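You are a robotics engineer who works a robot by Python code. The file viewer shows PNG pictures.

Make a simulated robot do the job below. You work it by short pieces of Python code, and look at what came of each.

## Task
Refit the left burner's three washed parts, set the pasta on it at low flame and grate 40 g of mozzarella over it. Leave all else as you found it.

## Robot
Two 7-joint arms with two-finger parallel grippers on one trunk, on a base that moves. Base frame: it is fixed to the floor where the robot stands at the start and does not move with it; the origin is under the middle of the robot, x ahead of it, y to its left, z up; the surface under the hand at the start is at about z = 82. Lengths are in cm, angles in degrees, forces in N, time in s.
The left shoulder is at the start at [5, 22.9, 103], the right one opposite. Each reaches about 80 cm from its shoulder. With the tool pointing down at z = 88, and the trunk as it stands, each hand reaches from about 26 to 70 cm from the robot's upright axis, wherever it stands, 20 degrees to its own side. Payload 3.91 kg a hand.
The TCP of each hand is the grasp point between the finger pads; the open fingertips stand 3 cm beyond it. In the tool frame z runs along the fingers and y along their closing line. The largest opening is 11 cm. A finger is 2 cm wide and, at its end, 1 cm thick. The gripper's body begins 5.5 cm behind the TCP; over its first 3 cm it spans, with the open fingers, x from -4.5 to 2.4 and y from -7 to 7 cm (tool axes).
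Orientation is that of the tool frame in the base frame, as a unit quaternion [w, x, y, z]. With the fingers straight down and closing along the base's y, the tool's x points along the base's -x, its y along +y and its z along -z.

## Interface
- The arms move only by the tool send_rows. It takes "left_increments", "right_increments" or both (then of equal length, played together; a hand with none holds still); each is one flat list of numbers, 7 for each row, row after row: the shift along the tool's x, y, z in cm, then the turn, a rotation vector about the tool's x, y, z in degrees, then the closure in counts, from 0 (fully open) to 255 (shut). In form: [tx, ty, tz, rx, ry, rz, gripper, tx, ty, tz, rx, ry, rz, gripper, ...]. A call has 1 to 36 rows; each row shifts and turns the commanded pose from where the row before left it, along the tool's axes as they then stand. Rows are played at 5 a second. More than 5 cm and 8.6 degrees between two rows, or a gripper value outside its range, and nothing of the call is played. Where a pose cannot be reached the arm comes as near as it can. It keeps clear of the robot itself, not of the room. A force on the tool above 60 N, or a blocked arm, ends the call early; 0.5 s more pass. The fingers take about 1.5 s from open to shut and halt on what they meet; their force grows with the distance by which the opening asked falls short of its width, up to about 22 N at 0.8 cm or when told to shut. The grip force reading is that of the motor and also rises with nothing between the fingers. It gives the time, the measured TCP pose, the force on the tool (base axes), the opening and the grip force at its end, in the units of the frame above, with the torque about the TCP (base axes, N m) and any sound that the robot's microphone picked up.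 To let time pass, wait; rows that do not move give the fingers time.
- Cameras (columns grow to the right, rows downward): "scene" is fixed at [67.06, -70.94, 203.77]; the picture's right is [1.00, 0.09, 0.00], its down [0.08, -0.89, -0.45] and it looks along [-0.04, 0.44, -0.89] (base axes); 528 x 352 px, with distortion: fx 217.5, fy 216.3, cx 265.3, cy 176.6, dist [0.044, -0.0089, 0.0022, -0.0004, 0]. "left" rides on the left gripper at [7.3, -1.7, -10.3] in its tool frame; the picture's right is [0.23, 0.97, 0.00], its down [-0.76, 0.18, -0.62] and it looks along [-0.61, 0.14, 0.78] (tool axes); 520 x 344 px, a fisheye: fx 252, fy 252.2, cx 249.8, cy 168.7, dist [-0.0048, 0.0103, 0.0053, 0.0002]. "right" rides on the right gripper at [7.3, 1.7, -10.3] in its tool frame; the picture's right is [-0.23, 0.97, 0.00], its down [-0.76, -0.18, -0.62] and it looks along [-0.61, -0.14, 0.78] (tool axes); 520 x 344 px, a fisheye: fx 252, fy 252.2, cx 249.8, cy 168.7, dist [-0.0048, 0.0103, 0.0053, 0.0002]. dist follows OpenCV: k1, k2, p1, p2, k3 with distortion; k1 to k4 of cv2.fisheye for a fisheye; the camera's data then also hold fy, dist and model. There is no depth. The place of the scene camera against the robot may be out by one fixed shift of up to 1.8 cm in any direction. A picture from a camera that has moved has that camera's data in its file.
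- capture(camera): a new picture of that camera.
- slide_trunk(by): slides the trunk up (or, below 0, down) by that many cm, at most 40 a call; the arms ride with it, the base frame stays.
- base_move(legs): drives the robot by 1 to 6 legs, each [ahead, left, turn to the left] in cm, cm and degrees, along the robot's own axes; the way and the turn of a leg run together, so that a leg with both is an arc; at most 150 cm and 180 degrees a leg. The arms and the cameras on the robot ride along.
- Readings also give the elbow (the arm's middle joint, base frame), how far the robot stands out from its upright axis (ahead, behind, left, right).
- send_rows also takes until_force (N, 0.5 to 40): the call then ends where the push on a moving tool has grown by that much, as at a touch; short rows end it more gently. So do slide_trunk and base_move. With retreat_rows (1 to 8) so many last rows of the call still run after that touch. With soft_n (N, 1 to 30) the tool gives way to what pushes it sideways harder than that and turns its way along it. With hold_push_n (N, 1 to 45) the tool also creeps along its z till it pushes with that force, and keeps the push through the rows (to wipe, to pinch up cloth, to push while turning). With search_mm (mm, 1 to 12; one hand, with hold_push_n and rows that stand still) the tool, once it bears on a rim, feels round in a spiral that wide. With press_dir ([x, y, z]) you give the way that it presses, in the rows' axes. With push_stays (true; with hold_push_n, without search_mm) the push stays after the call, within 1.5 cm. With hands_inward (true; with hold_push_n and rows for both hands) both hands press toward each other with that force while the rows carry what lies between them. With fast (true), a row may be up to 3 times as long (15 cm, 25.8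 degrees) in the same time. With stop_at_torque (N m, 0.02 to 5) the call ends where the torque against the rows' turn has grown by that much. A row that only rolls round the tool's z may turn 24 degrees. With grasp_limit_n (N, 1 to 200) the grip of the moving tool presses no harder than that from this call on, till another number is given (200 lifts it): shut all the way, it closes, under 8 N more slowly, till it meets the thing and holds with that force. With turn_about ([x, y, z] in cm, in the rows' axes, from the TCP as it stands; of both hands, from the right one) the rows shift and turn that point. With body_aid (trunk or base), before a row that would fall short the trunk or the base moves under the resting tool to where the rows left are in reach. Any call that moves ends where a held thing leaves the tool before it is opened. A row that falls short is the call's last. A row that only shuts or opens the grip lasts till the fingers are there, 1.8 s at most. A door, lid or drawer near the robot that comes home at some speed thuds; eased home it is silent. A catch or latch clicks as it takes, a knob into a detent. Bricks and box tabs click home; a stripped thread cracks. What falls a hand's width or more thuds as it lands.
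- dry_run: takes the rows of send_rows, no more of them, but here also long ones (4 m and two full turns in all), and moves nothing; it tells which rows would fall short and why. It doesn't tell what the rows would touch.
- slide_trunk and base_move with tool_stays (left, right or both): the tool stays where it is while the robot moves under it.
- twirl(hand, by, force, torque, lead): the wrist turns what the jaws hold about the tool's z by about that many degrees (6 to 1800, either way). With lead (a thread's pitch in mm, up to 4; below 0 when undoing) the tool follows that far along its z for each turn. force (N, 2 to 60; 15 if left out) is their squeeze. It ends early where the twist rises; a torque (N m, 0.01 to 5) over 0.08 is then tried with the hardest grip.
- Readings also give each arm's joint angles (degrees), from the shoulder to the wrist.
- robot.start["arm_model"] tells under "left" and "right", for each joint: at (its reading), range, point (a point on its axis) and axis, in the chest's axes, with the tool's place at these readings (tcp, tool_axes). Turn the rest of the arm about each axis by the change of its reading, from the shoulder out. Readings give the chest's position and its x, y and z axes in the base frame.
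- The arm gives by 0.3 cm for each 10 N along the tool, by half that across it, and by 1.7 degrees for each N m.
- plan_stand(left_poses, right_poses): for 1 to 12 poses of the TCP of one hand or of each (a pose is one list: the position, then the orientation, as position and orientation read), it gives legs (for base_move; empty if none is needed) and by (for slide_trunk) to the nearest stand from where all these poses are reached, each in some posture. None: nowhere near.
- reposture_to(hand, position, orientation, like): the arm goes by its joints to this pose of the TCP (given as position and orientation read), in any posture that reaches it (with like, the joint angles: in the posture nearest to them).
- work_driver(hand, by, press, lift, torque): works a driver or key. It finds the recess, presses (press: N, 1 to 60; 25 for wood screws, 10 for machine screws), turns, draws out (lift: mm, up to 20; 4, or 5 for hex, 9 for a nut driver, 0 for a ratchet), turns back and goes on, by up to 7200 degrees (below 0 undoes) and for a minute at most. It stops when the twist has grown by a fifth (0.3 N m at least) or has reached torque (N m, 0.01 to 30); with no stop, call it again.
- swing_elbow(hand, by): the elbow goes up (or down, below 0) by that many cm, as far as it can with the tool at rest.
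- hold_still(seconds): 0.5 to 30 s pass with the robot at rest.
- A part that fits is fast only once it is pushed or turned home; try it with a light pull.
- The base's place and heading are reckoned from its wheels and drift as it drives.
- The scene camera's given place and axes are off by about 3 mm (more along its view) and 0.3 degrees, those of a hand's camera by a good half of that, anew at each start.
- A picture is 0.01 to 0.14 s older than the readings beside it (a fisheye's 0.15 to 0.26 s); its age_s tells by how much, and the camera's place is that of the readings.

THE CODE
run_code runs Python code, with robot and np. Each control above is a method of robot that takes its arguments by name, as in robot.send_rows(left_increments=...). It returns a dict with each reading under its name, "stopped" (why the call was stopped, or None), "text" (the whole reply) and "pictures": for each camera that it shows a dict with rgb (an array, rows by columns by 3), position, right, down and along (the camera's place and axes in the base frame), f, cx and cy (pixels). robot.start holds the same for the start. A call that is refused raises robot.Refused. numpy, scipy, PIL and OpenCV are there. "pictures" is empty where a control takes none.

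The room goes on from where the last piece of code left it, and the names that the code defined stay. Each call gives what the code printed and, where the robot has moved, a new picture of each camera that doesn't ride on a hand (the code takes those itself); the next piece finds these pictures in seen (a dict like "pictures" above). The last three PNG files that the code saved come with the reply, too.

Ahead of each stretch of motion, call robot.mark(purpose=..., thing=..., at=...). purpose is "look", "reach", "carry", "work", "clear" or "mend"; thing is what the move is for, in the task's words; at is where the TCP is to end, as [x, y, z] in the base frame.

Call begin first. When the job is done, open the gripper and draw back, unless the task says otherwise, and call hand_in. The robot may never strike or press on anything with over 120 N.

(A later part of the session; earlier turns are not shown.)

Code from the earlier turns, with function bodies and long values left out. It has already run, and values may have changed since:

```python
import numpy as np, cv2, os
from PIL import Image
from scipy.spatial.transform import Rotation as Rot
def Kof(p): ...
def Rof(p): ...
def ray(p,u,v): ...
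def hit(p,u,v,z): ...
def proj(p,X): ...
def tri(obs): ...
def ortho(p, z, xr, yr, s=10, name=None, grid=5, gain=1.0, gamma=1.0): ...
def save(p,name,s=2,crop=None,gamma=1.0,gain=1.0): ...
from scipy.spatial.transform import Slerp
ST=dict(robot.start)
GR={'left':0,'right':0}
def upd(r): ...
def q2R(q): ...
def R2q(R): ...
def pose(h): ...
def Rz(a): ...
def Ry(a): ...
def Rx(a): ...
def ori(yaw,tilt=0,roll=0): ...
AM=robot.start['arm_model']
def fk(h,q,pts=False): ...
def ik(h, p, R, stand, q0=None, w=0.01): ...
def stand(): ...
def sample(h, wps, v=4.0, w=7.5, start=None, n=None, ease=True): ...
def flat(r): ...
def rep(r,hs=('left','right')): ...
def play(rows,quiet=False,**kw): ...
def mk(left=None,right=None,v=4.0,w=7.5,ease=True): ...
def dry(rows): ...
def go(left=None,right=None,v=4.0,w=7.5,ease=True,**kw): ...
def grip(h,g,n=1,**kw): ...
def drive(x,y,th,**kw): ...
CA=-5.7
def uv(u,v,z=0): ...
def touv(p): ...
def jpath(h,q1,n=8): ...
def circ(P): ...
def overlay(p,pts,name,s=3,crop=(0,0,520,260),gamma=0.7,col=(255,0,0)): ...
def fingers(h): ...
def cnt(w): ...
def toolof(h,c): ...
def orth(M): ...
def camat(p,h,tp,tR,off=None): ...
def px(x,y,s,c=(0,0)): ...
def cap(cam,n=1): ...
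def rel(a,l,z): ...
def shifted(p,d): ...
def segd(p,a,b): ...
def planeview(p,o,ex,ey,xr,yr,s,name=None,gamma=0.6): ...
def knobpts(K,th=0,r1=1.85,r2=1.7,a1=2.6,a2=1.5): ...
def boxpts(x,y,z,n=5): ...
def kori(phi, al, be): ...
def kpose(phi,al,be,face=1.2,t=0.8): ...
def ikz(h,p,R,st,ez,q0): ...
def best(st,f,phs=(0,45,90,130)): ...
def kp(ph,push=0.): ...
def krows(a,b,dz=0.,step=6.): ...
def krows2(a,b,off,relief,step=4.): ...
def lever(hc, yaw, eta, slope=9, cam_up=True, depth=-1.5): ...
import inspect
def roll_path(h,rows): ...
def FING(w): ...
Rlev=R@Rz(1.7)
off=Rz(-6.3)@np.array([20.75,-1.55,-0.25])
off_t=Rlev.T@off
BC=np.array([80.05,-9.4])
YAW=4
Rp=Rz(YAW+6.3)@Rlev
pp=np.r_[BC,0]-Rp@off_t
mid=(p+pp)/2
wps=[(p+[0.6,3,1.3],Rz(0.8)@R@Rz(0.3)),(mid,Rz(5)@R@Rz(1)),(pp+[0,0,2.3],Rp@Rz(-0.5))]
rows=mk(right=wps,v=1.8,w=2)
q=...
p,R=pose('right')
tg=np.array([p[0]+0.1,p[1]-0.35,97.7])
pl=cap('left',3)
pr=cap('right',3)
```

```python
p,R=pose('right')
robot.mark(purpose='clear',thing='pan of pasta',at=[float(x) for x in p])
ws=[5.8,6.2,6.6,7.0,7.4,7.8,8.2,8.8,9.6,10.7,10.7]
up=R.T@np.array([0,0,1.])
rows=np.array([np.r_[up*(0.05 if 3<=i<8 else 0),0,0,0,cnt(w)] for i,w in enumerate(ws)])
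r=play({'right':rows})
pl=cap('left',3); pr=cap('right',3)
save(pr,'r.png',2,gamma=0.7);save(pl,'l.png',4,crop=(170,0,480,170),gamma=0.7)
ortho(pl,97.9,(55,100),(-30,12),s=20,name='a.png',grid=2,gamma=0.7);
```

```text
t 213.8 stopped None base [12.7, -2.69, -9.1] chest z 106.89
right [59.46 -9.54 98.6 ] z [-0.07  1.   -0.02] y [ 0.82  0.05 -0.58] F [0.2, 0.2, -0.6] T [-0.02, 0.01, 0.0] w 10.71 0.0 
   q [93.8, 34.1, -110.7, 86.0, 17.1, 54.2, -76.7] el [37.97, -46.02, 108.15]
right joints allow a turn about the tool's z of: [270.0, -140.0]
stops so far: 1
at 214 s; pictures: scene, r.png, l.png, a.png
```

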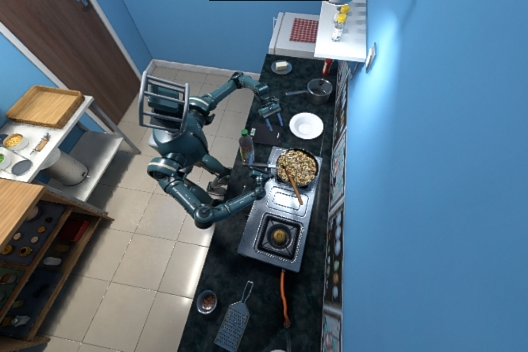

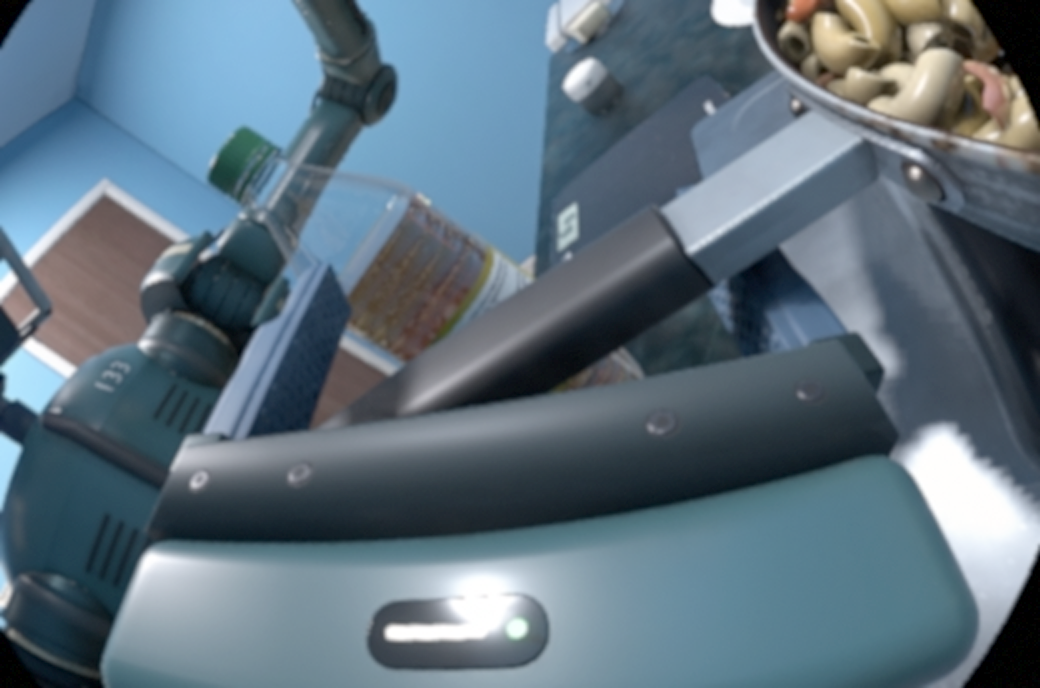

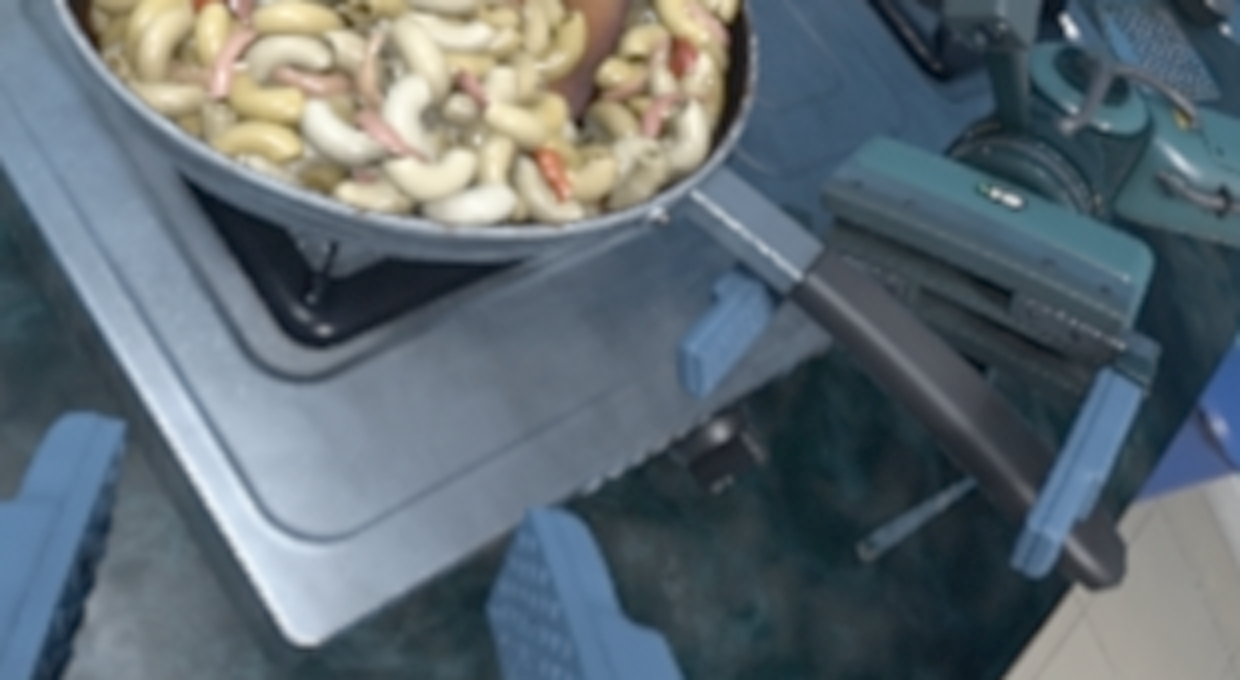

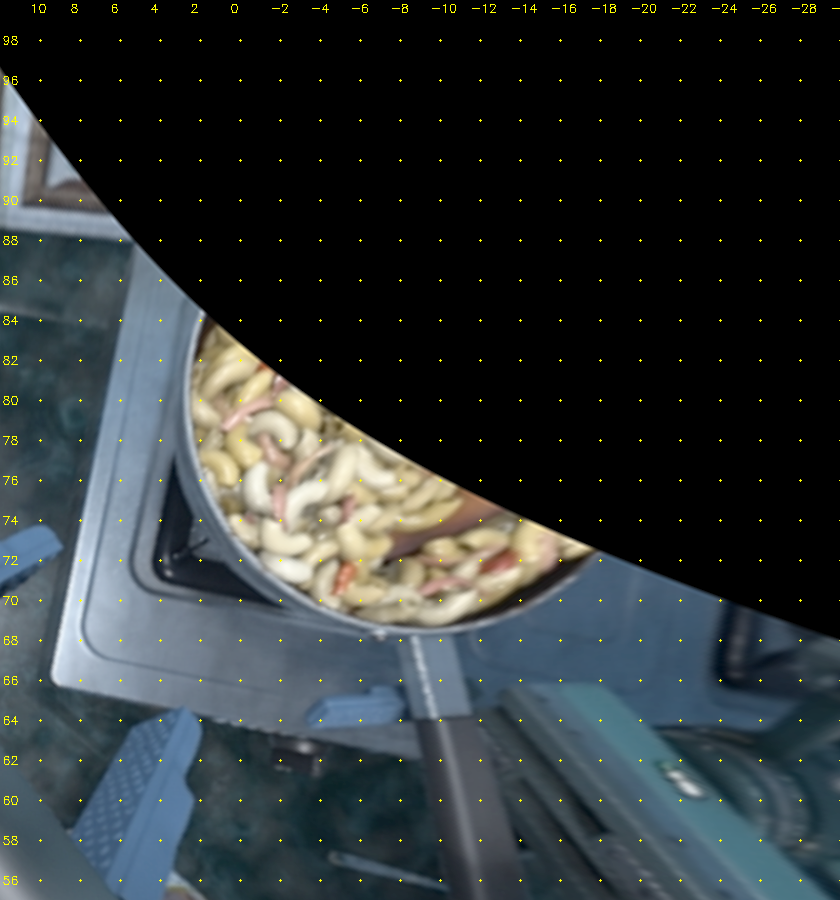

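```python
PC=np.array([80.3,-9.3])
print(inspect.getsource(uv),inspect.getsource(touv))
for h in ('left','right'):
    q=np.array(ST[h+'_joint angles']);a,b,P=fk(h,q,True);print(h,q,[round(np.linalg.norm(P[i+1]-P[i]),1) for i in range(6)],np.linalg.norm(a-P[5]).round(1))
print(AM['left']['range'])
def st(u,v,h,z): p=uv(u,v);return (p[0],p[1],h,z)
qL=np.array(ST['left_joint angles']);qR=np.array(ST['right_joint angles'])
for z in (107,113,119):
    print('chest',z)
    for nm,h,p,R,s in [('cheese v28','left',(66,91,87),ori(15,40),st(12,28,CA,z)),('cheese v36','left',(66,91,87),ori(15,40),st(12,36,CA,z)),
        ('scale','left',(59,23,88.5),ori(-20,40),st(12.9,-3,-9,z)),
        ('grate','left',(80,-9,106),ori(-50,40),st(12.9,-3,-9,z)),('grate far','left',(85,-5,104),ori(-50,40),st(12.9,-3,-9,z)),
        ('grate','left',(80,-9,106),ori(-35,40),st(12.9,-3,-9,z)),
        ('hold','right',(69,-18,106),ori(38,20),st(12.9,-3,-9,z)),
        ('pick','right',(58.5,-74,85),ori(-107,0),st(12.9,-3,-9,z)),('pick','right',(58.5,-74,85),ori(-107,0),st(12.9,-25,-9,z)),('pick','right',(58.5,-74,85),ori(-107,30),st(12.9,-25,-9,z))]:
        q,e1,e2,el=ik(h,np.array(p,float),R,s,qL if h=='left' else np.array([90,60,-90,70,0,60,0.]));print('  ',nm,q.round(0),round(e1,1),round(e2,1),el.round(0))
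```

```text
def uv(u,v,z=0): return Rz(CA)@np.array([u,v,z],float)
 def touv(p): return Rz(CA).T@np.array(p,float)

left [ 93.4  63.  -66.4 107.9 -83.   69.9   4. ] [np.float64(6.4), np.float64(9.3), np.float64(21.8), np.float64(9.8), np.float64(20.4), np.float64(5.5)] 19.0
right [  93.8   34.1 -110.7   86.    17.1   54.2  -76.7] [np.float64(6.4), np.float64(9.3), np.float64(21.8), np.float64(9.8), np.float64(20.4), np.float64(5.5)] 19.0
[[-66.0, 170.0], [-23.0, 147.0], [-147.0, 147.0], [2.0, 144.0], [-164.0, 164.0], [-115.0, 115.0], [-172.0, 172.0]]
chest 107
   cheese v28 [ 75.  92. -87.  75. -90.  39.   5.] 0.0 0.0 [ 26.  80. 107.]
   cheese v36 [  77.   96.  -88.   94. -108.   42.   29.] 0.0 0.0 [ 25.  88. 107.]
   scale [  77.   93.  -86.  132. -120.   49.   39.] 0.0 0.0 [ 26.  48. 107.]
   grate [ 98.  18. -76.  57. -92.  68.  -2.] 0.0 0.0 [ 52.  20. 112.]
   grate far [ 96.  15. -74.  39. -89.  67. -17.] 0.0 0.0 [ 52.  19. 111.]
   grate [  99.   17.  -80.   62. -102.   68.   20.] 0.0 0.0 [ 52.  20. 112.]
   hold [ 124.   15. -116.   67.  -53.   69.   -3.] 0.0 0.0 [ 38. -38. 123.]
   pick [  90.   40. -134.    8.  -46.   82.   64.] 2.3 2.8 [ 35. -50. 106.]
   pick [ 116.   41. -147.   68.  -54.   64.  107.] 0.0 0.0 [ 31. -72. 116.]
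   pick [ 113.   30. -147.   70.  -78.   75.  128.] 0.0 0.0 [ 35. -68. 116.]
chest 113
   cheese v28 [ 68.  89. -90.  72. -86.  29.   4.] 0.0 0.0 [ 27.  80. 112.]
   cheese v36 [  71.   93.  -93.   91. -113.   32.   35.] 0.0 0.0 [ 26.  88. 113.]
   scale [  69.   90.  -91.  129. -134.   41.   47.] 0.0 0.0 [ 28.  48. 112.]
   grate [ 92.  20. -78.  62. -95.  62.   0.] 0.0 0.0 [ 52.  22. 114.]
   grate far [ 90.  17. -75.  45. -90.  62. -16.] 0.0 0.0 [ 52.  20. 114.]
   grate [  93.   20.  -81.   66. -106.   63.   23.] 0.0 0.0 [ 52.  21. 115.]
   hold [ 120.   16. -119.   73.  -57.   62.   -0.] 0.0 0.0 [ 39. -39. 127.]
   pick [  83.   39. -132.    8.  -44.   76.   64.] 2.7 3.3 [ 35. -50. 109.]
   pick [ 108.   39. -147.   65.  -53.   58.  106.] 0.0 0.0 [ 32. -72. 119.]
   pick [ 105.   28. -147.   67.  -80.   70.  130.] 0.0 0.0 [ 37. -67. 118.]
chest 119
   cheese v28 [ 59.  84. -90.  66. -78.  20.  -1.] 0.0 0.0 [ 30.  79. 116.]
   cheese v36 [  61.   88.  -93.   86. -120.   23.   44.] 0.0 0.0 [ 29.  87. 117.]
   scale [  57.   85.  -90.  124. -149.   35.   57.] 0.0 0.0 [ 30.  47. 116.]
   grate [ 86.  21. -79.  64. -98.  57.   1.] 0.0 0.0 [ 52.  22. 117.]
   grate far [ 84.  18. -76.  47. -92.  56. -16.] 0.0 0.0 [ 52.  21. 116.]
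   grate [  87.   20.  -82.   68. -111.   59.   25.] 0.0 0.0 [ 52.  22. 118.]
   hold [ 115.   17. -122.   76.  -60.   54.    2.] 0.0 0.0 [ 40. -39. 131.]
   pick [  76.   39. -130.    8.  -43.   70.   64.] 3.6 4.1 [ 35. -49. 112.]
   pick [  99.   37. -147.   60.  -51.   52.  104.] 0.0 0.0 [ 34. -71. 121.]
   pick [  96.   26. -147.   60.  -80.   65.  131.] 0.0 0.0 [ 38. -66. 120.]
at 214 s; pictures: none, as the robot has not moved
```

```python
p,R=pose('right');pL,RL=pose('left')
tgt=uv(12,29);dxy=np.r_[tgt[:2]-np.array(ST['robot x, y, heading'][:2]),0]
RT=ori(35,55);pT=np.array([52,-26,119.])
sR=Slerp([0,1],Rot.from_matrix(np.array([R,RT])))
wR=[(p-R[:,2]*3+[0,0,-0.2],R,GR['right']),(p-R[:,2]*7.0+[0,0,0.2],R,GR['right']),(p-R[:,2]*9.5+[-1,0,6],sR(0.15).as_matrix(),cnt(9)),(pT,RT,cnt(6))]
look=np.array([58,88,103.])
wL=[(np.array([61,35,110.]),ori(-18,42),cnt(7)),(look-dxy,ori(15,40),cnt(8))]
rows=mk(left=wL,right=wR,v=3.2,w=7);dry(rows)
for h in rows:
    q=np.array(ST[h+'_joint angles'])
    for p_,R_,w in roll_path(h,rows[h])[::2]:
        q,e1,e2,el=ik(h,p_,R_,stand(),q); print(h,p_,q.round(0),round(e1,2),el.round(0))
```

```text
18 rows: every row is in reach
left [ 65.7  12.1 108.3] [ 94.  65. -66. 108. -83.  70.   4.] 0.0 [ 40.  44. 109.]
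left [ 64.69  17.21 109.19] [ 95.  72. -65. 111. -83.  73.   7.] 0.0 [ 37.  46. 109.]
left [ 63.49  23.16 109.76] [ 96.  80. -64. 112. -83.  76.   9.] 0.0 [ 33.  48. 109.]
left [ 62.27  29.04 109.97] [ 97.  87. -63. 112. -83.  79.  10.] 0.0 [ 29.  49. 108.]
left [ 61.03  34.86 110.  ] [ 97.  93. -63. 111. -85.  81.  10.] 0.0 [ 26.  50. 108.]
left [ 59.78  40.62 109.47] [ 97.  99. -63. 108. -87.  81.  10.] 0.0 [ 23.  50. 107.]
left [ 58.5   46.31 107.98] [ 96. 104. -65. 105. -89.  79.   9.] 0.0 [ 20.  50. 107.]
left [ 57.22  51.94 105.76] [ 95. 109. -68. 102. -92.  76.   9.] 0.0 [ 18.  50. 107.]
left [ 56.11  56.68 103.5 ] [ 94. 111. -72.  98. -95.  72.   9.] 0.0 [ 17.  50. 107.]
right [ 59.52 -10.41  98.47] [  94.   35. -111.   86.   17.   55.  -76.] 0.0 [ 38. -46. 108.]
right [ 59.83 -14.7   98.54] [  95.   39. -112.   83.   16.   61.  -75.] 0.0 [ 36. -48. 108.]
right [ 59.72 -17.84 100.9 ] [ 100.   44. -114.   86.   13.   61.  -72.] 0.0 [ 34. -50. 110.]
right [ 58.9  -19.44 105.6 ] [ 111.   49. -116.   93.    9.   54.  -64.] 0.0 [ 31. -51. 114.]
right [ 57.95 -21.   109.01] [ 124.   53. -122.  100.    2.   46.  -55.] 0.0 [ 27. -52. 117.]
right [ 56.8  -22.47 112.17] [ 138.   55. -129.  105.   -7.   41.  -44.] 0.0 [ 24. -53. 120.]
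right [ 55.43 -23.82 114.96] [ 154.   55. -138.  109.  -15.   38.  -33.] 0.0 [ 20. -52. 123.]
right [ 53.85 -25.   117.27] [ 169.   51. -147.  113.  -22.   36.  -23.] 0.0 [ 16. -50. 126.]
right [ 52.33 -25.84 118.75] [ 170.   55. -139.  117.  -45.   41.   -1.] 0.0 [ 15. -51. 125.]
at 214 s; pictures: scene
```

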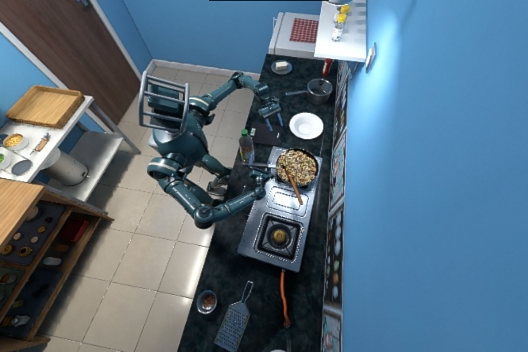

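```python
RT=ori(40,78);pT=np.array([57,-25,118.5])
sR=Slerp([0,1],Rot.from_matrix(np.array([R,RT])))
wR=[(p-R[:,2]*3+[0,0,-0.2],R,GR['right']),(p-R[:,2]*7.0+[0,0,0.2],R,GR['right']),(p-R[:,2]*10+[-0.5,0,6],sR(0.2).as_matrix(),cnt(9)),(pT,RT,cnt(6))]
rows=mk(left=wL,right=wR,v=3.0,w=7);d=dry(rows)
if 'every row is in reach' in d['text']:
    robot.mark(purpose='clear',thing='pan of pasta',at=[float(x) for x in pT])
    r=play(rows)
    if not r['stopped']:
        upd(robot.hold_still(seconds=0.5))
        pr=cap('right',3);pl=cap('left',3);ps=cap('scene',3)
        save(pr,'r.png',2,gamma=0.7);save(pl,'l.png',2,gamma=0.7);save(ps,'s.png',5,crop=(200,90,340,230))
```

```text
19 rows: every row is in reach
t 218.3 stopped None base [12.7, -2.69, -9.1] chest z 106.9
left [ 55.62  57.71 103.14] z [ 0.62  0.17 -0.76] y [ 0.26 -0.97 -0.  ] F [-0.1, 0.0, 0.2] T [0.03, -0.01, 0.05] w 7.92 0.1 
   q [92.6, 112.3, -72.1, 97.7, -94.9, 70.7, 9.5] el [15.85, 49.78, 107.2]
right [ 56.91 -25.02 118.44] z [ 0.75  0.63 -0.2 ] y [ 0.64 -0.77  0.  ] F [-0.1, 0.1, -0.5] T [-0.01, -0.04, 0.01] w 6.04 0.1 
   q [161.7, 58.2, -144.0, 119.7, -25.9, 10.0, -31.8] el [17.14, -52.7, 122.86]
left joints allow a turn about the tool's z of: [180.0, -160.0]
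right joints allow a turn about the tool's z of: [210.0, -180.0]
stops so far: 1
at 219 s; pictures: scene, r.png, l.png, s.png
```

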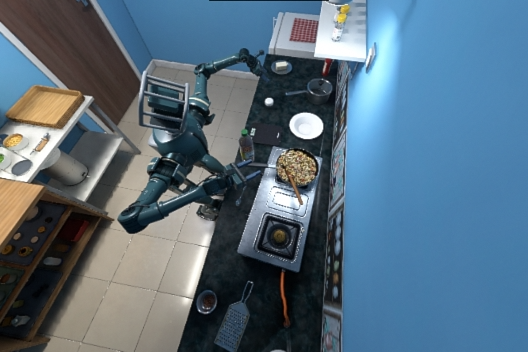

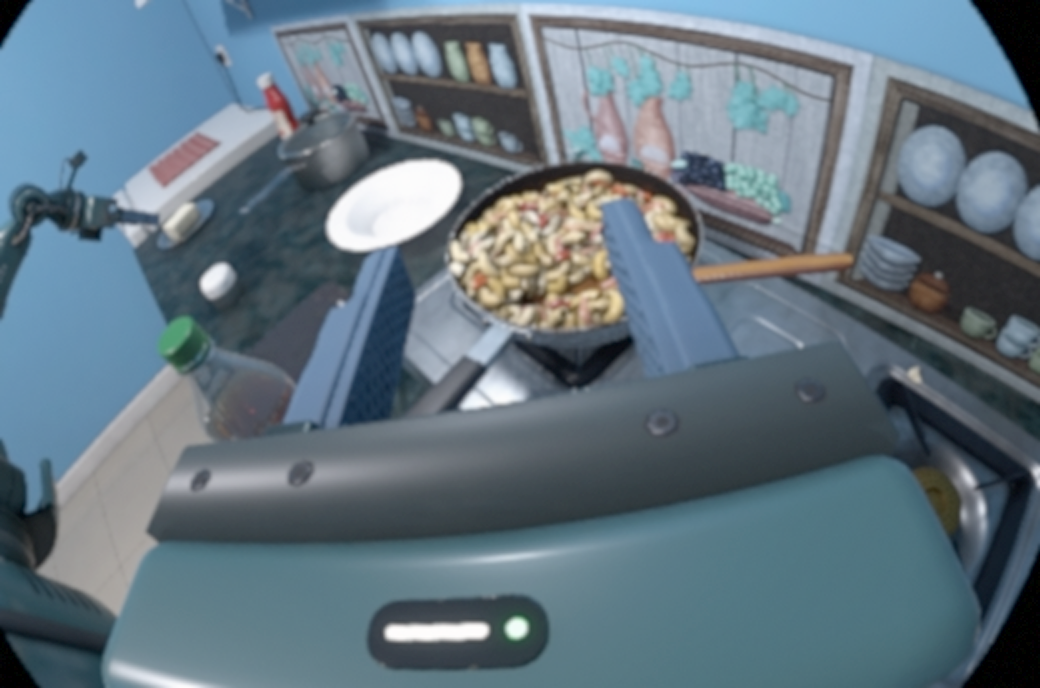

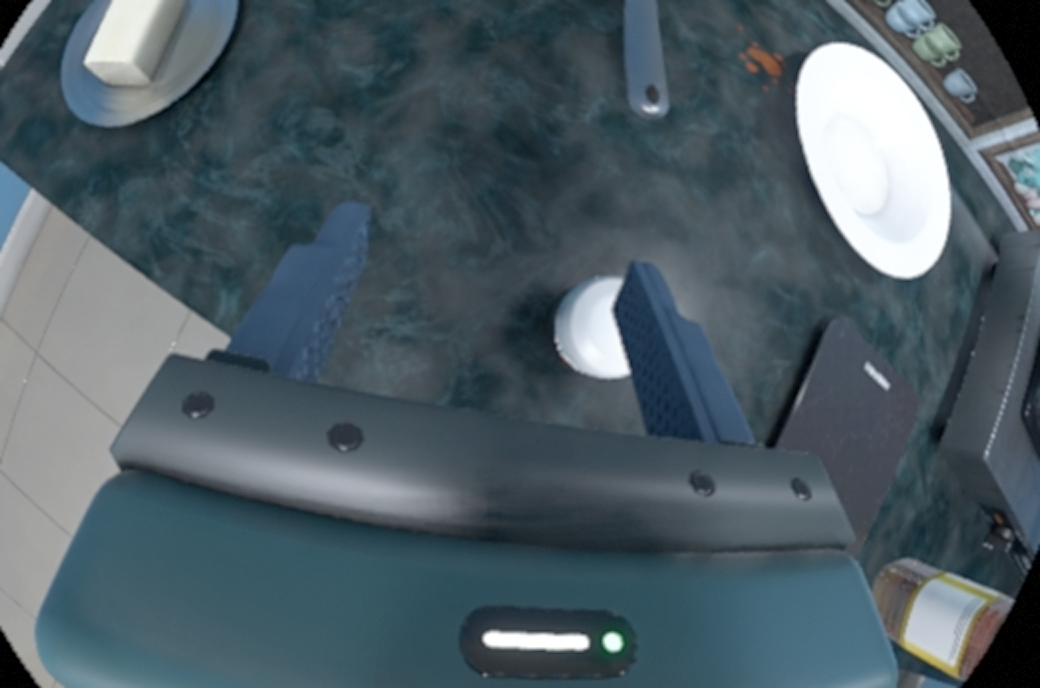

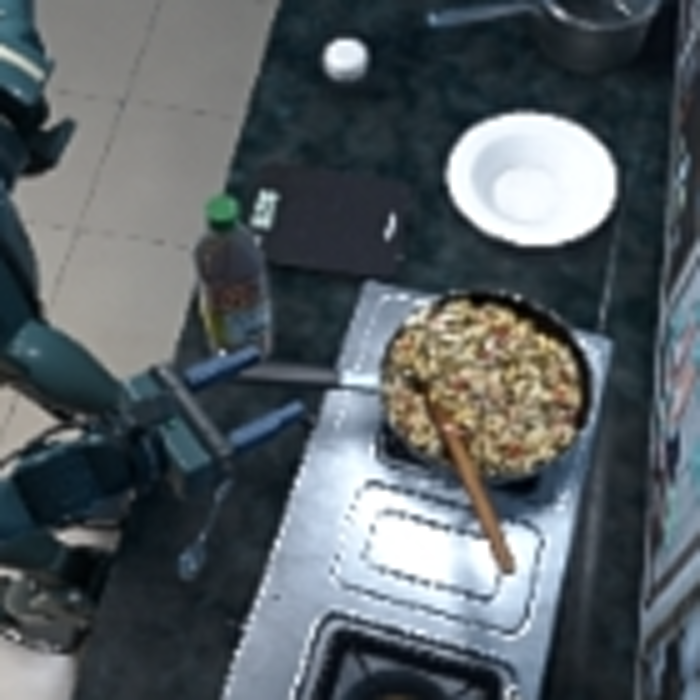

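```python
PR_pan,PL_a,PS_a=pr,pl,ps
robot.mark(purpose='reach',thing='mozzarella',at=[58.,88.,103.])
r=drive(tgt[0],tgt[1],-9.1)
upd(robot.hold_still(seconds=0.5))
pr=cap('right',3);pl=cap('left',3);ps=cap('scene',3)
save(pr,'r.png',2,gamma=0.7);save(pl,'l.png',2,gamma=0.9)
ortho(pl,86.5,(52,82),(76,106),s=28,name='a.png',grid=2,gamma=1.0);
```

```text
t 222.1 stopped None base [15.49, 28.1, -9.4] chest z 107.02
left [ 58.39  88.02 103.06] z [ 0.62  0.16 -0.76] y [ 0.25 -0.97 -0.  ] F [0.0, 0.6, -0.2] T [-0.01, -0.01, 0.03] w 7.92 0.1 
   q [92.6, 112.3, -72.1, 97.7, -94.9, 70.7, 9.5] el [19.21, 80.35, 107.19]
right [ 59.23   5.5  118.5 ] z [ 0.75  0.63 -0.2 ] y [ 0.64 -0.77 -0.  ] F [-0.9, -0.4, 0.0] T [-0.02, 0.02, -0.01] w 6.04 0.0 
   q [161.7, 58.2, -144.0, 119.6, -25.8, 10.1, -31.9] el [19.31, -21.92, 122.89]
stops so far: 1
[52.2, 29.5, 71.9, 56.0]
at 223 s; pictures: scene, r.png, l.png, a.png
```

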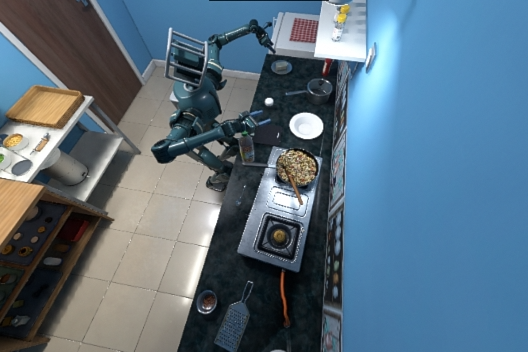

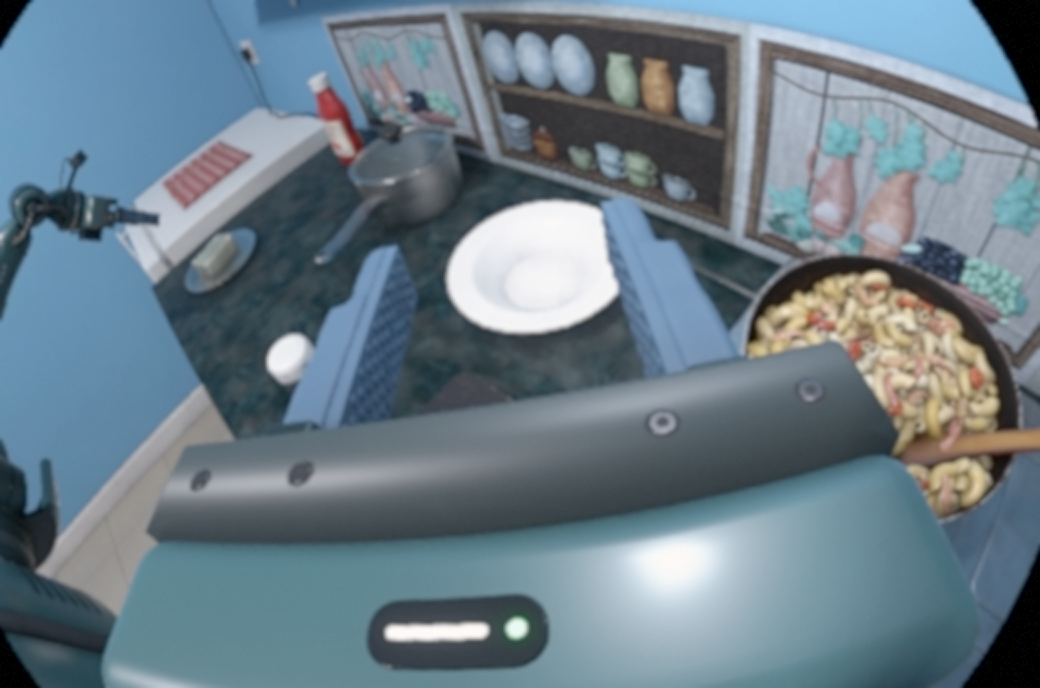

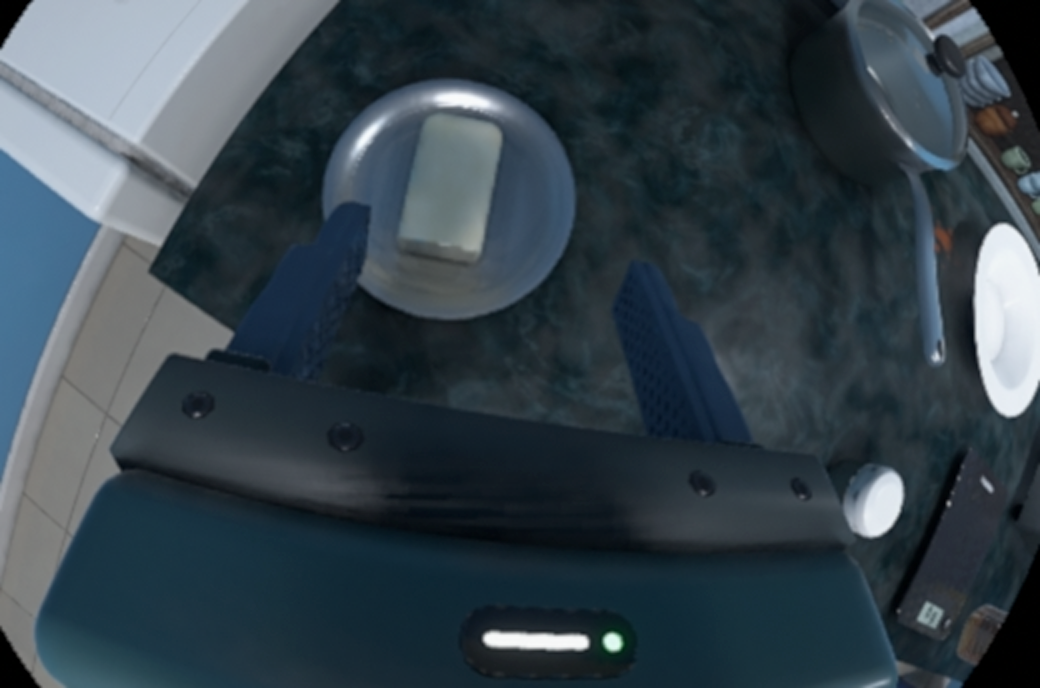

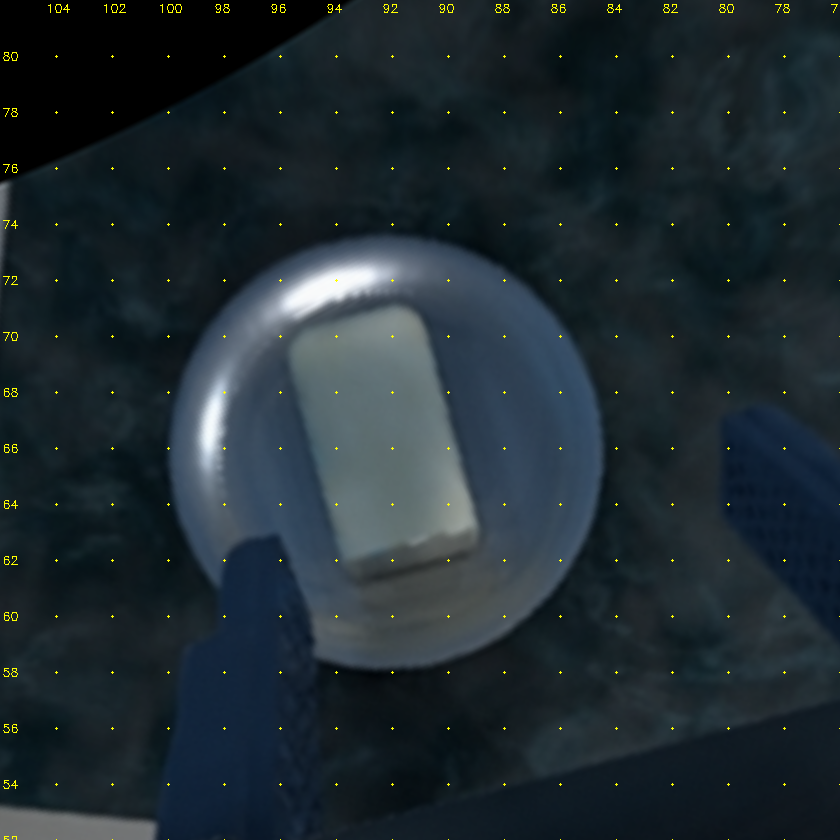

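```python
pl=cap('left',8);pr=cap('right',8)
PL_b,PR_b=pl,pr
def zoom(p,crop,s,name,lo=None,hi=None):
    im=p['rgb'][crop[1]:crop[3],crop[0]:crop[2]].astype(np.float32)
    im=cv2.resize(im,None,fx=s,fy=s,interpolation=cv2.INTER_CUBIC)
    lo=np.percentile(im,1) if lo is None else lo;hi=np.percentile(im,99) if hi is None else hi
    Image.fromarray((255*np.clip((im-lo)/(hi-lo),0,1)).astype(np.uint8)).save(name)
zoom(pl,(185,45,265,145),10,'a.png',30,170)
zoom(PL_a,(25,0,125,70),10,'b.png',60,255)
zoom(pr,(85,105,135,155),16,'c.png')
```

```text
at 223 s; pictures: a.png, b.png, c.png
```

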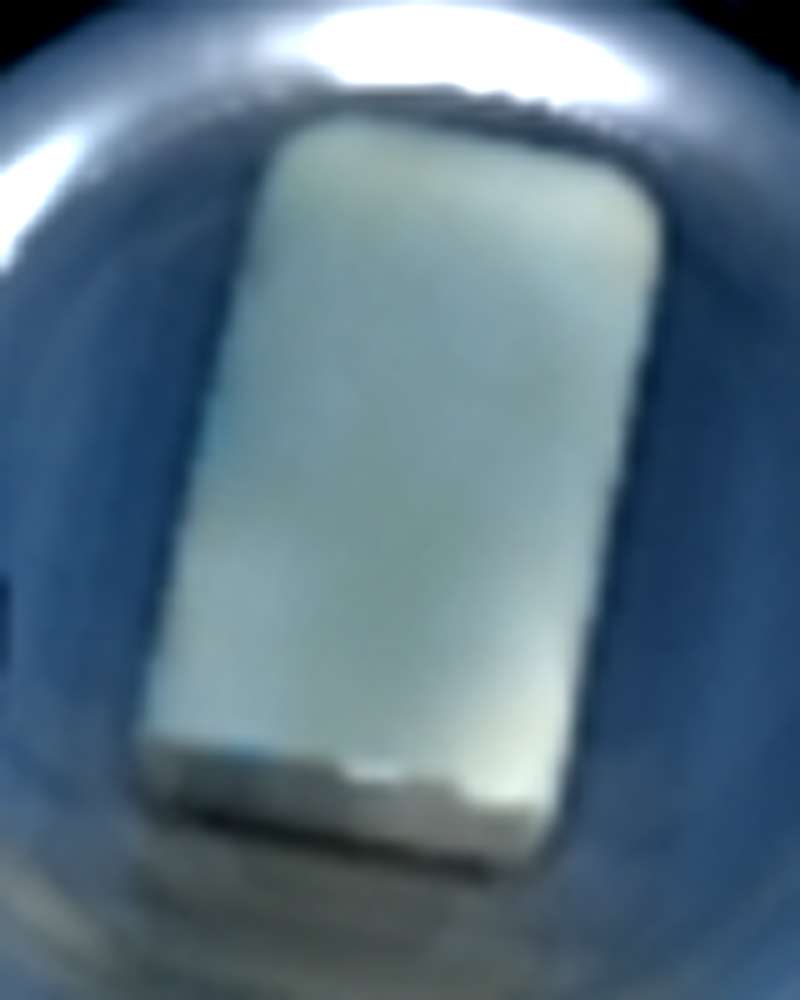

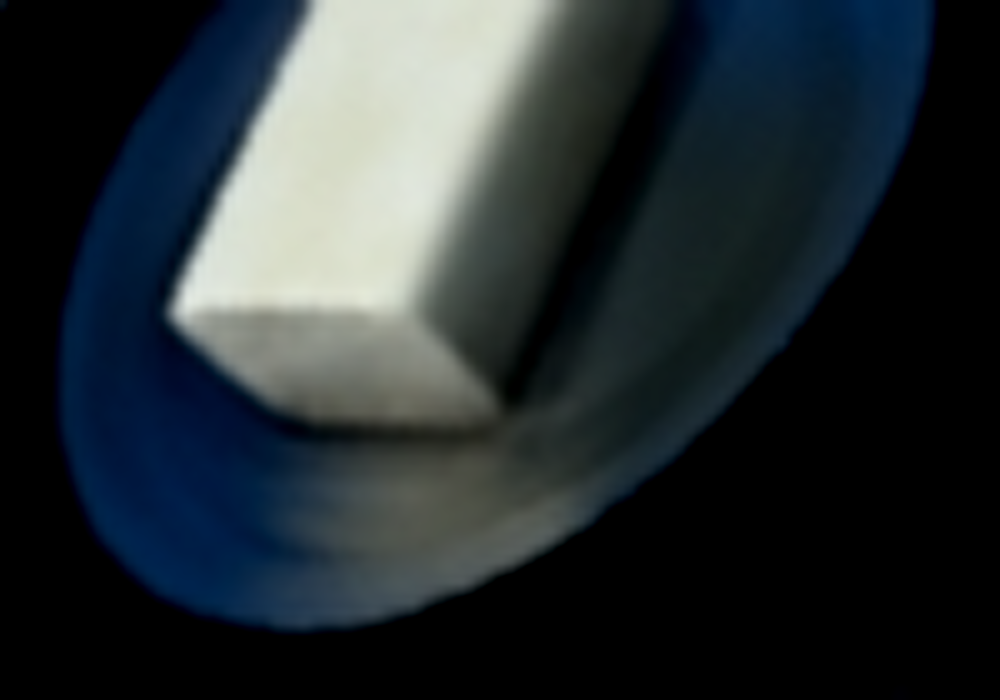

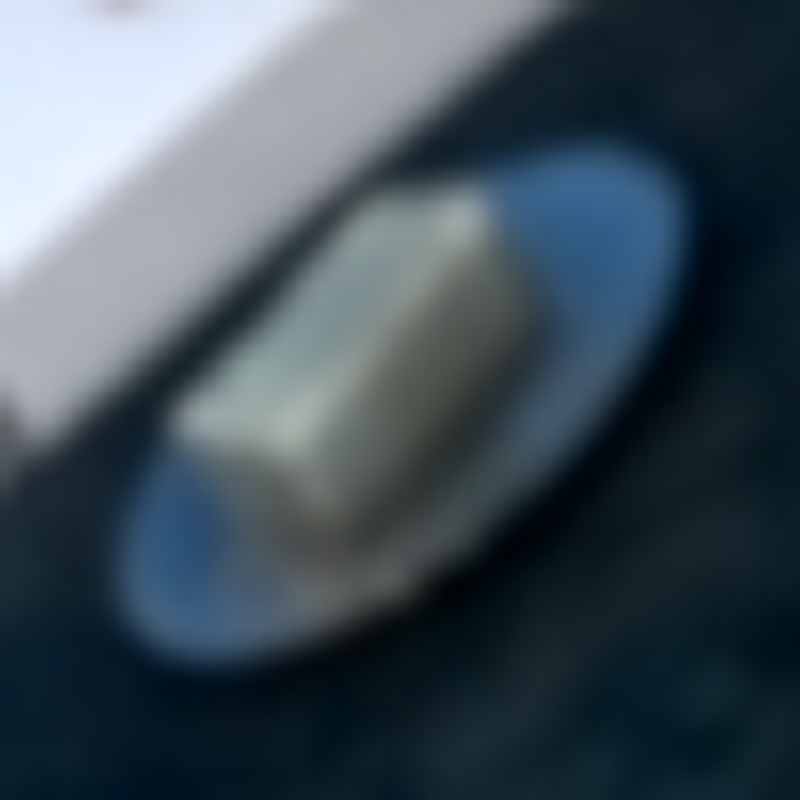

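```python
def P_(x,y,s,c0): return ((x+0.5)/s-0.5+c0[0],(y+0.5)/s-0.5+c0[1])
for zb in (82.2,82.5):
    br=hit(PL_a,*P_(510,414,10,(25,0)),zb); bl=hit(PL_a,*P_(280,425,10,(25,0)),zb)
    for nm,b,t in(('r',br,(418,310)),('l',bl,(165,315))):
        zs=np.arange(84,89,0.05);d=[np.linalg.norm(hit(PL_a,*P_(*t,10,(25,0)),z)[:2]-b[:2]) for z in zs]
        print(zb,nm,b,'top z',zs[np.argmin(d)].round(2),round(min(d),2))
# stereo now
print(tri([(PL_b,*P_(560,812,10,(185,45))),(PR_b,*P_(300,455,16,(85,105)))]))
print(tri([(PL_b,*P_(142,735,10,(185,45))),(PR_b,*P_(165,420,16,(85,105)))]))
for z in (85.8,86.2,86.6):
    c=[hit(PL_b,*P_(x,y,10,(185,45)),z) for x,y in((140,735),(562,812),(668,185),(283,100))]
    print(z,np.round(c,2)[:,:2].tolist(),'ctr',np.mean(c,0),'w',np.linalg.norm(c[0]-c[1]).round(2),np.linalg.norm(c[2]-c[3]).round(2),'l',np.linalg.norm(c[1]-c[2]).round(2),'yaw',np.degrees(np.arctan2(*(c[2]-c[1]+c[3]-c[0])[1::-1])).round(1))
```

```text
82.2 r [63.17 88.92 82.2 ] top z 85.55 0.12
82.2 l [61.6  93.67 82.2 ] top z 86.0 0.14
82.5 r [63.09 88.65 82.5 ] top z 85.85 0.12
82.5 l [61.54 93.36 82.5 ] top z 86.25 0.13
(array([63.72, 88.87, 85.76]), [array([ 1.2, -2.3]), array([-0.5,  0.7])])
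(array([62.18, 93.69, 86.82]), [array([ 1.1, -2.2]), array([-0.5,  0.6])])
85.8 [[62.06, 93.86], [63.4, 88.85], [71.55, 91.18], [70.38, 96.12]] ctr [66.85 92.5  85.8 ] w 5.18 5.07 l 8.47 yaw 15.6
86.2 [[61.99, 93.8], [63.32, 88.86], [71.35, 91.16], [70.2, 96.03]] ctr [66.71 92.46 86.2 ] w 5.12 5.01 l 8.36 yaw 15.6
86.6 [[61.92, 93.74], [63.23, 88.87], [71.16, 91.13], [70.02, 95.94]] ctr [66.58 92.42 86.6 ] w 5.05 4.94 l 8.25 yaw 15.6
at 223 s; pictures: none, as the robot has not moved
```

```python
CH=np.array([66.7,92.45,84.25]);CY=15.6
e=Rz(CY)[:,0]
pgC=CH+e*(6.8-4.25);pgC[2]=86.1;RgC=ori(CY,-15)
s2=st(12,49.5,-9.4,107)
for p_ in (pgC,pgC-RgC[:,2]*7):
    print(ik('left',p_,RgC,s2,np.array([90,60,-80,60,-90,70,0.])))
robot.mark(purpose='reach',thing='mozzarella',at=[float(x) for x in pgC])
r=drive(s2[0],s2[1],-9.4,tool_stays='left')
```

```text
(array([ 85.93,  66.84, -88.84,  62.1 , -84.97, 101.03,  20.61]), np.float64(0.0006600357080029434), np.float64(0.0008451524043787339), array([ 43.86,  94.89, 106.05]))
(array([ 93.9 ,  62.35, -87.44,  53.85, -87.62, 110.28,  17.45]), np.float64(0.0005448406740594596), np.float64(0.001188359413076992), array([ 45.76,  93.38, 108.19]))
t 227.5 stopped None base [16.44, 48.48, -9.4] chest z 106.69
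left [ 58.51  88.77 103.11] z [ 0.62  0.16 -0.77] y [ 0.25 -0.97 -0.  ] F [0.2, 0.1, -0.7] T [0.0, 0.01, 0.04] w 7.92 0.0 
   q [89.9, 106.7, -64.6, 132.3, -103.4, 82.6, 49.3] el [22.89, 101.34, 107.49]
right [ 60.67  26.16 118.51] z [ 0.75  0.62 -0.2 ] y [ 0.64 -0.77  0.  ] F [0.7, 0.3, -0.4] T [0.05, -0.01, -0.01] w 6.04 0.0 
   q [162.0, 58.0, -143.8, 119.3, -25.7, 10.5, -31.7] el [20.55, -1.06, 122.79]
stops so far: 1
[52.2, 29.5, 59.5, 56.0]
at 228 s; pictures: scene
```

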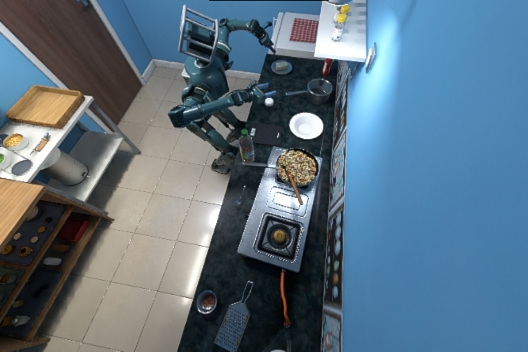

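```python
upd(robot.hold_still(seconds=0.5))
pl=cap('left',4)
ortho(pl,86.1,(56,78),(82,104),s=32,name='a.png',grid=2,gamma=0.9)
def blockfit(p,z,xr,yr,s=20,thr=None):
    im=ortho(p,z,xr,yr,s=s,grid=0).astype(float)
    return im
pre=pgC+np.array([0.6,0.15,7.0]);Rpre=ori(CY,-10)
rows=mk(left=[(pre,Rpre,cnt(7.6))],v=3,w=6);d=dry(rows)
if 'every row is in reach' in d['text']:
    r=play(rows);upd(robot.hold_still(seconds=0.5))
    pl=cap('left',4);pr=cap('right',4)
    ortho(pl,86.1,(56,78),(82,104),s=32,name='b.png',grid=2,gamma=0.9);save(pl,'l.png',2,gamma=0.8)
```

```text
11 rows: every row is in reach
t 230.8 stopped None base [16.44, 48.49, -9.4] chest z 106.69
left [69.85 93.15 93.21] z [-0.17 -0.05 -0.98] y [ 0.27 -0.96  0.  ] F [0.9, -0.8, 0.0] T [0.03, -0.02, -0.02] w 7.61 0.0 
   q [83.2, 67.1, -69.0, 66.0, -94.6, 111.4, 23.6] el [43.48, 95.38, 105.95]
left joints allow a turn about the tool's z of: [190.0, -140.0]
stops so far: 1
at 231 s; pictures: scene, a.png, b.png, l.png
```

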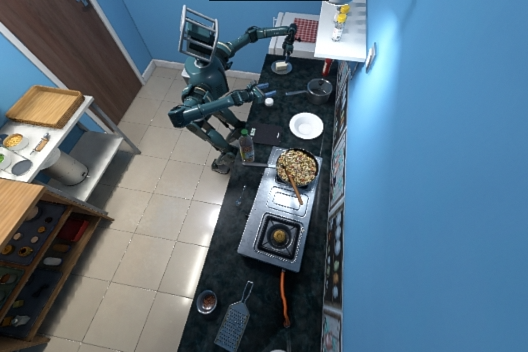

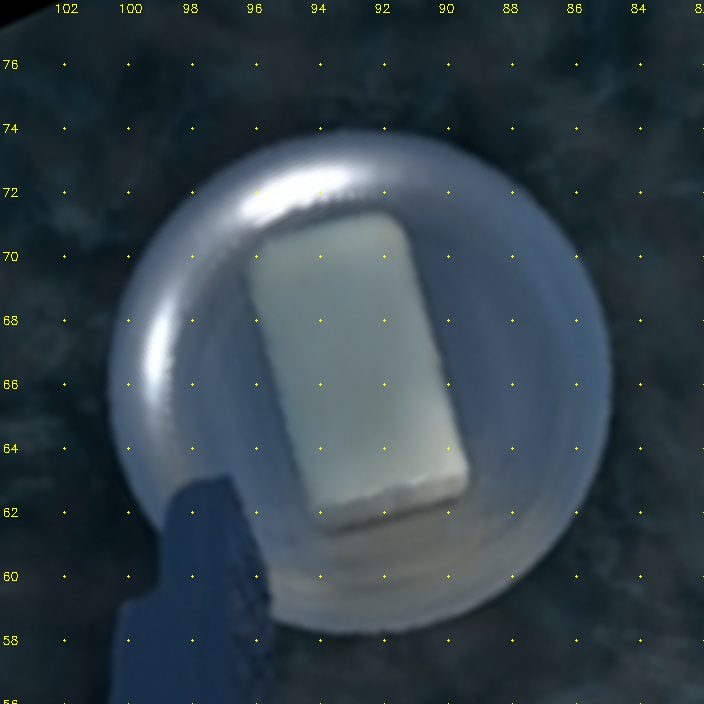

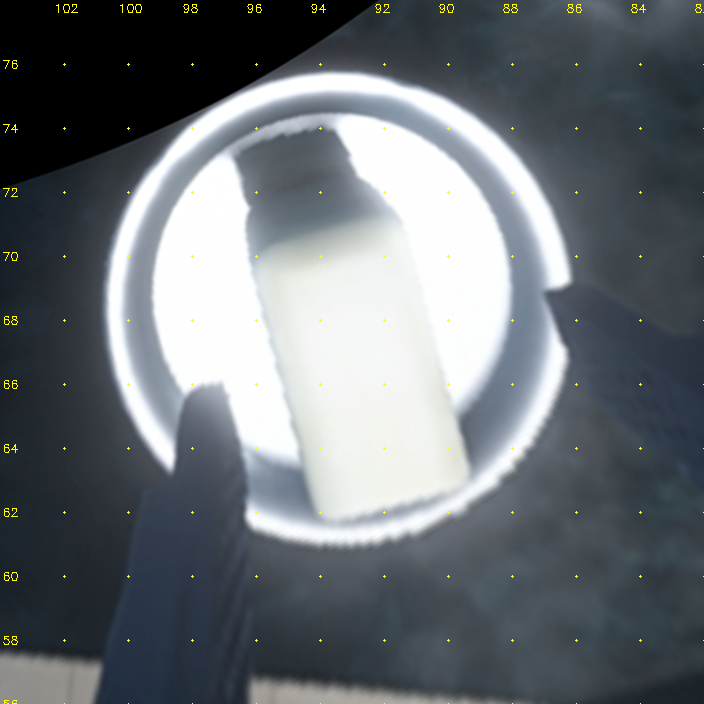

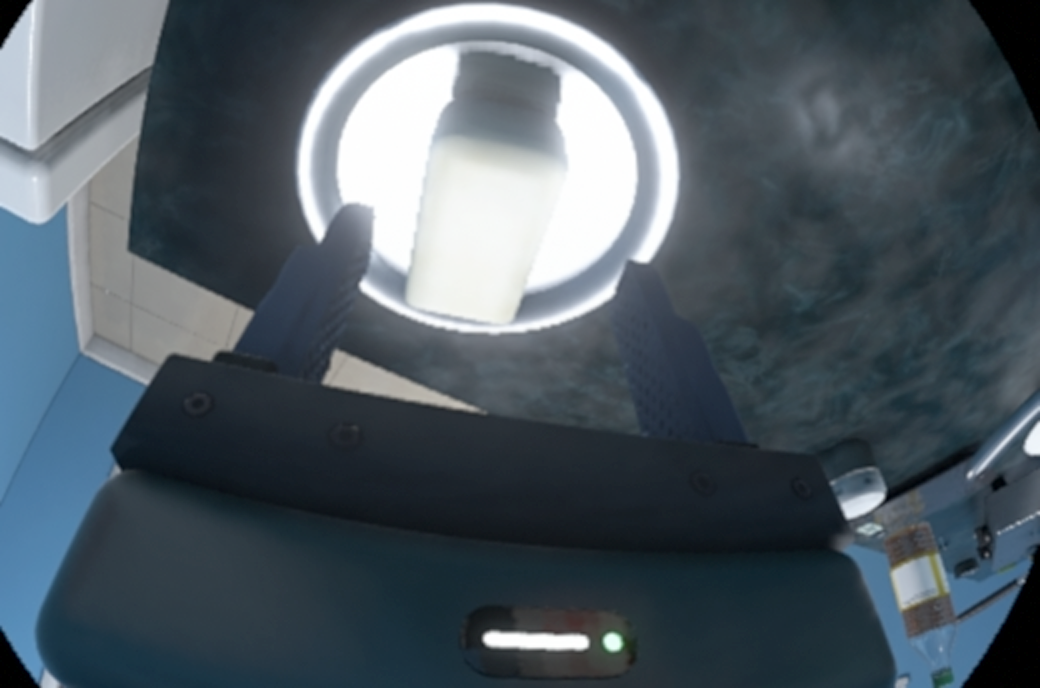

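```python
CH=np.array([66.7,92.95,84.3])
pgC=CH+e*2.5;pgC[2]=86.2
robot.mark(purpose='reach',thing='mozzarella',at=[float(x) for x in pgC])
rows=mk(left=[(pgC-RgC[:,2]*3.0+[-0.2,0,0],ori(CY,-13)),(pgC,RgC)],v=1.2,w=3);d=dry(rows)
if 'every row is in reach' in d['text']:
    r=play(rows,until_force=4)
    if not r['stopped']:
        r=grip('left',255,1,grasp_limit_n=200)
    pl=cap('left',4);pr=cap('right',4)
    save(pl,'l.png',2,gamma=0.9);zoom(pr,(40,70,130,190),8,'r.png')
```

```text
8 rows: every row is in reach
t 234.6 stopped None base [16.44, 48.49, -9.4] chest z 106.69
left [69.22 93.61 86.11] z [-0.25 -0.07 -0.97] y [ 0.27 -0.96 -0.  ] F [0.4, 0.2, 0.7] T [0.0, -0.01, 0.02] w 7.61 0.1 
   q [75.3, 65.7, -71.0, 61.6, -92.8, 106.0, 20.6] el [44.01, 95.0, 103.97]
left joints allow a turn about the tool's z of: [190.0, -150.0]
stops so far: 1
t 235.8 stopped None base [16.44, 48.49, -9.4] chest z 106.69
left [69.22 93.62 86.11] z [-0.25 -0.07 -0.97] y [ 0.27 -0.96 -0.  ] F [0.5, -0.1, -0.5] T [-0.06, -0.03, 0.01] w 5.11 21.6 
   q [75.3, 65.5, -71.0, 61.3, -92.9, 106.2, 20.5] el [44.01, 95.0, 103.97]
left joints allow a turn about the tool's z of: [190.0, -150.0]
stops so far: 1
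at 236 s; pictures: scene, l.png, r.png
```

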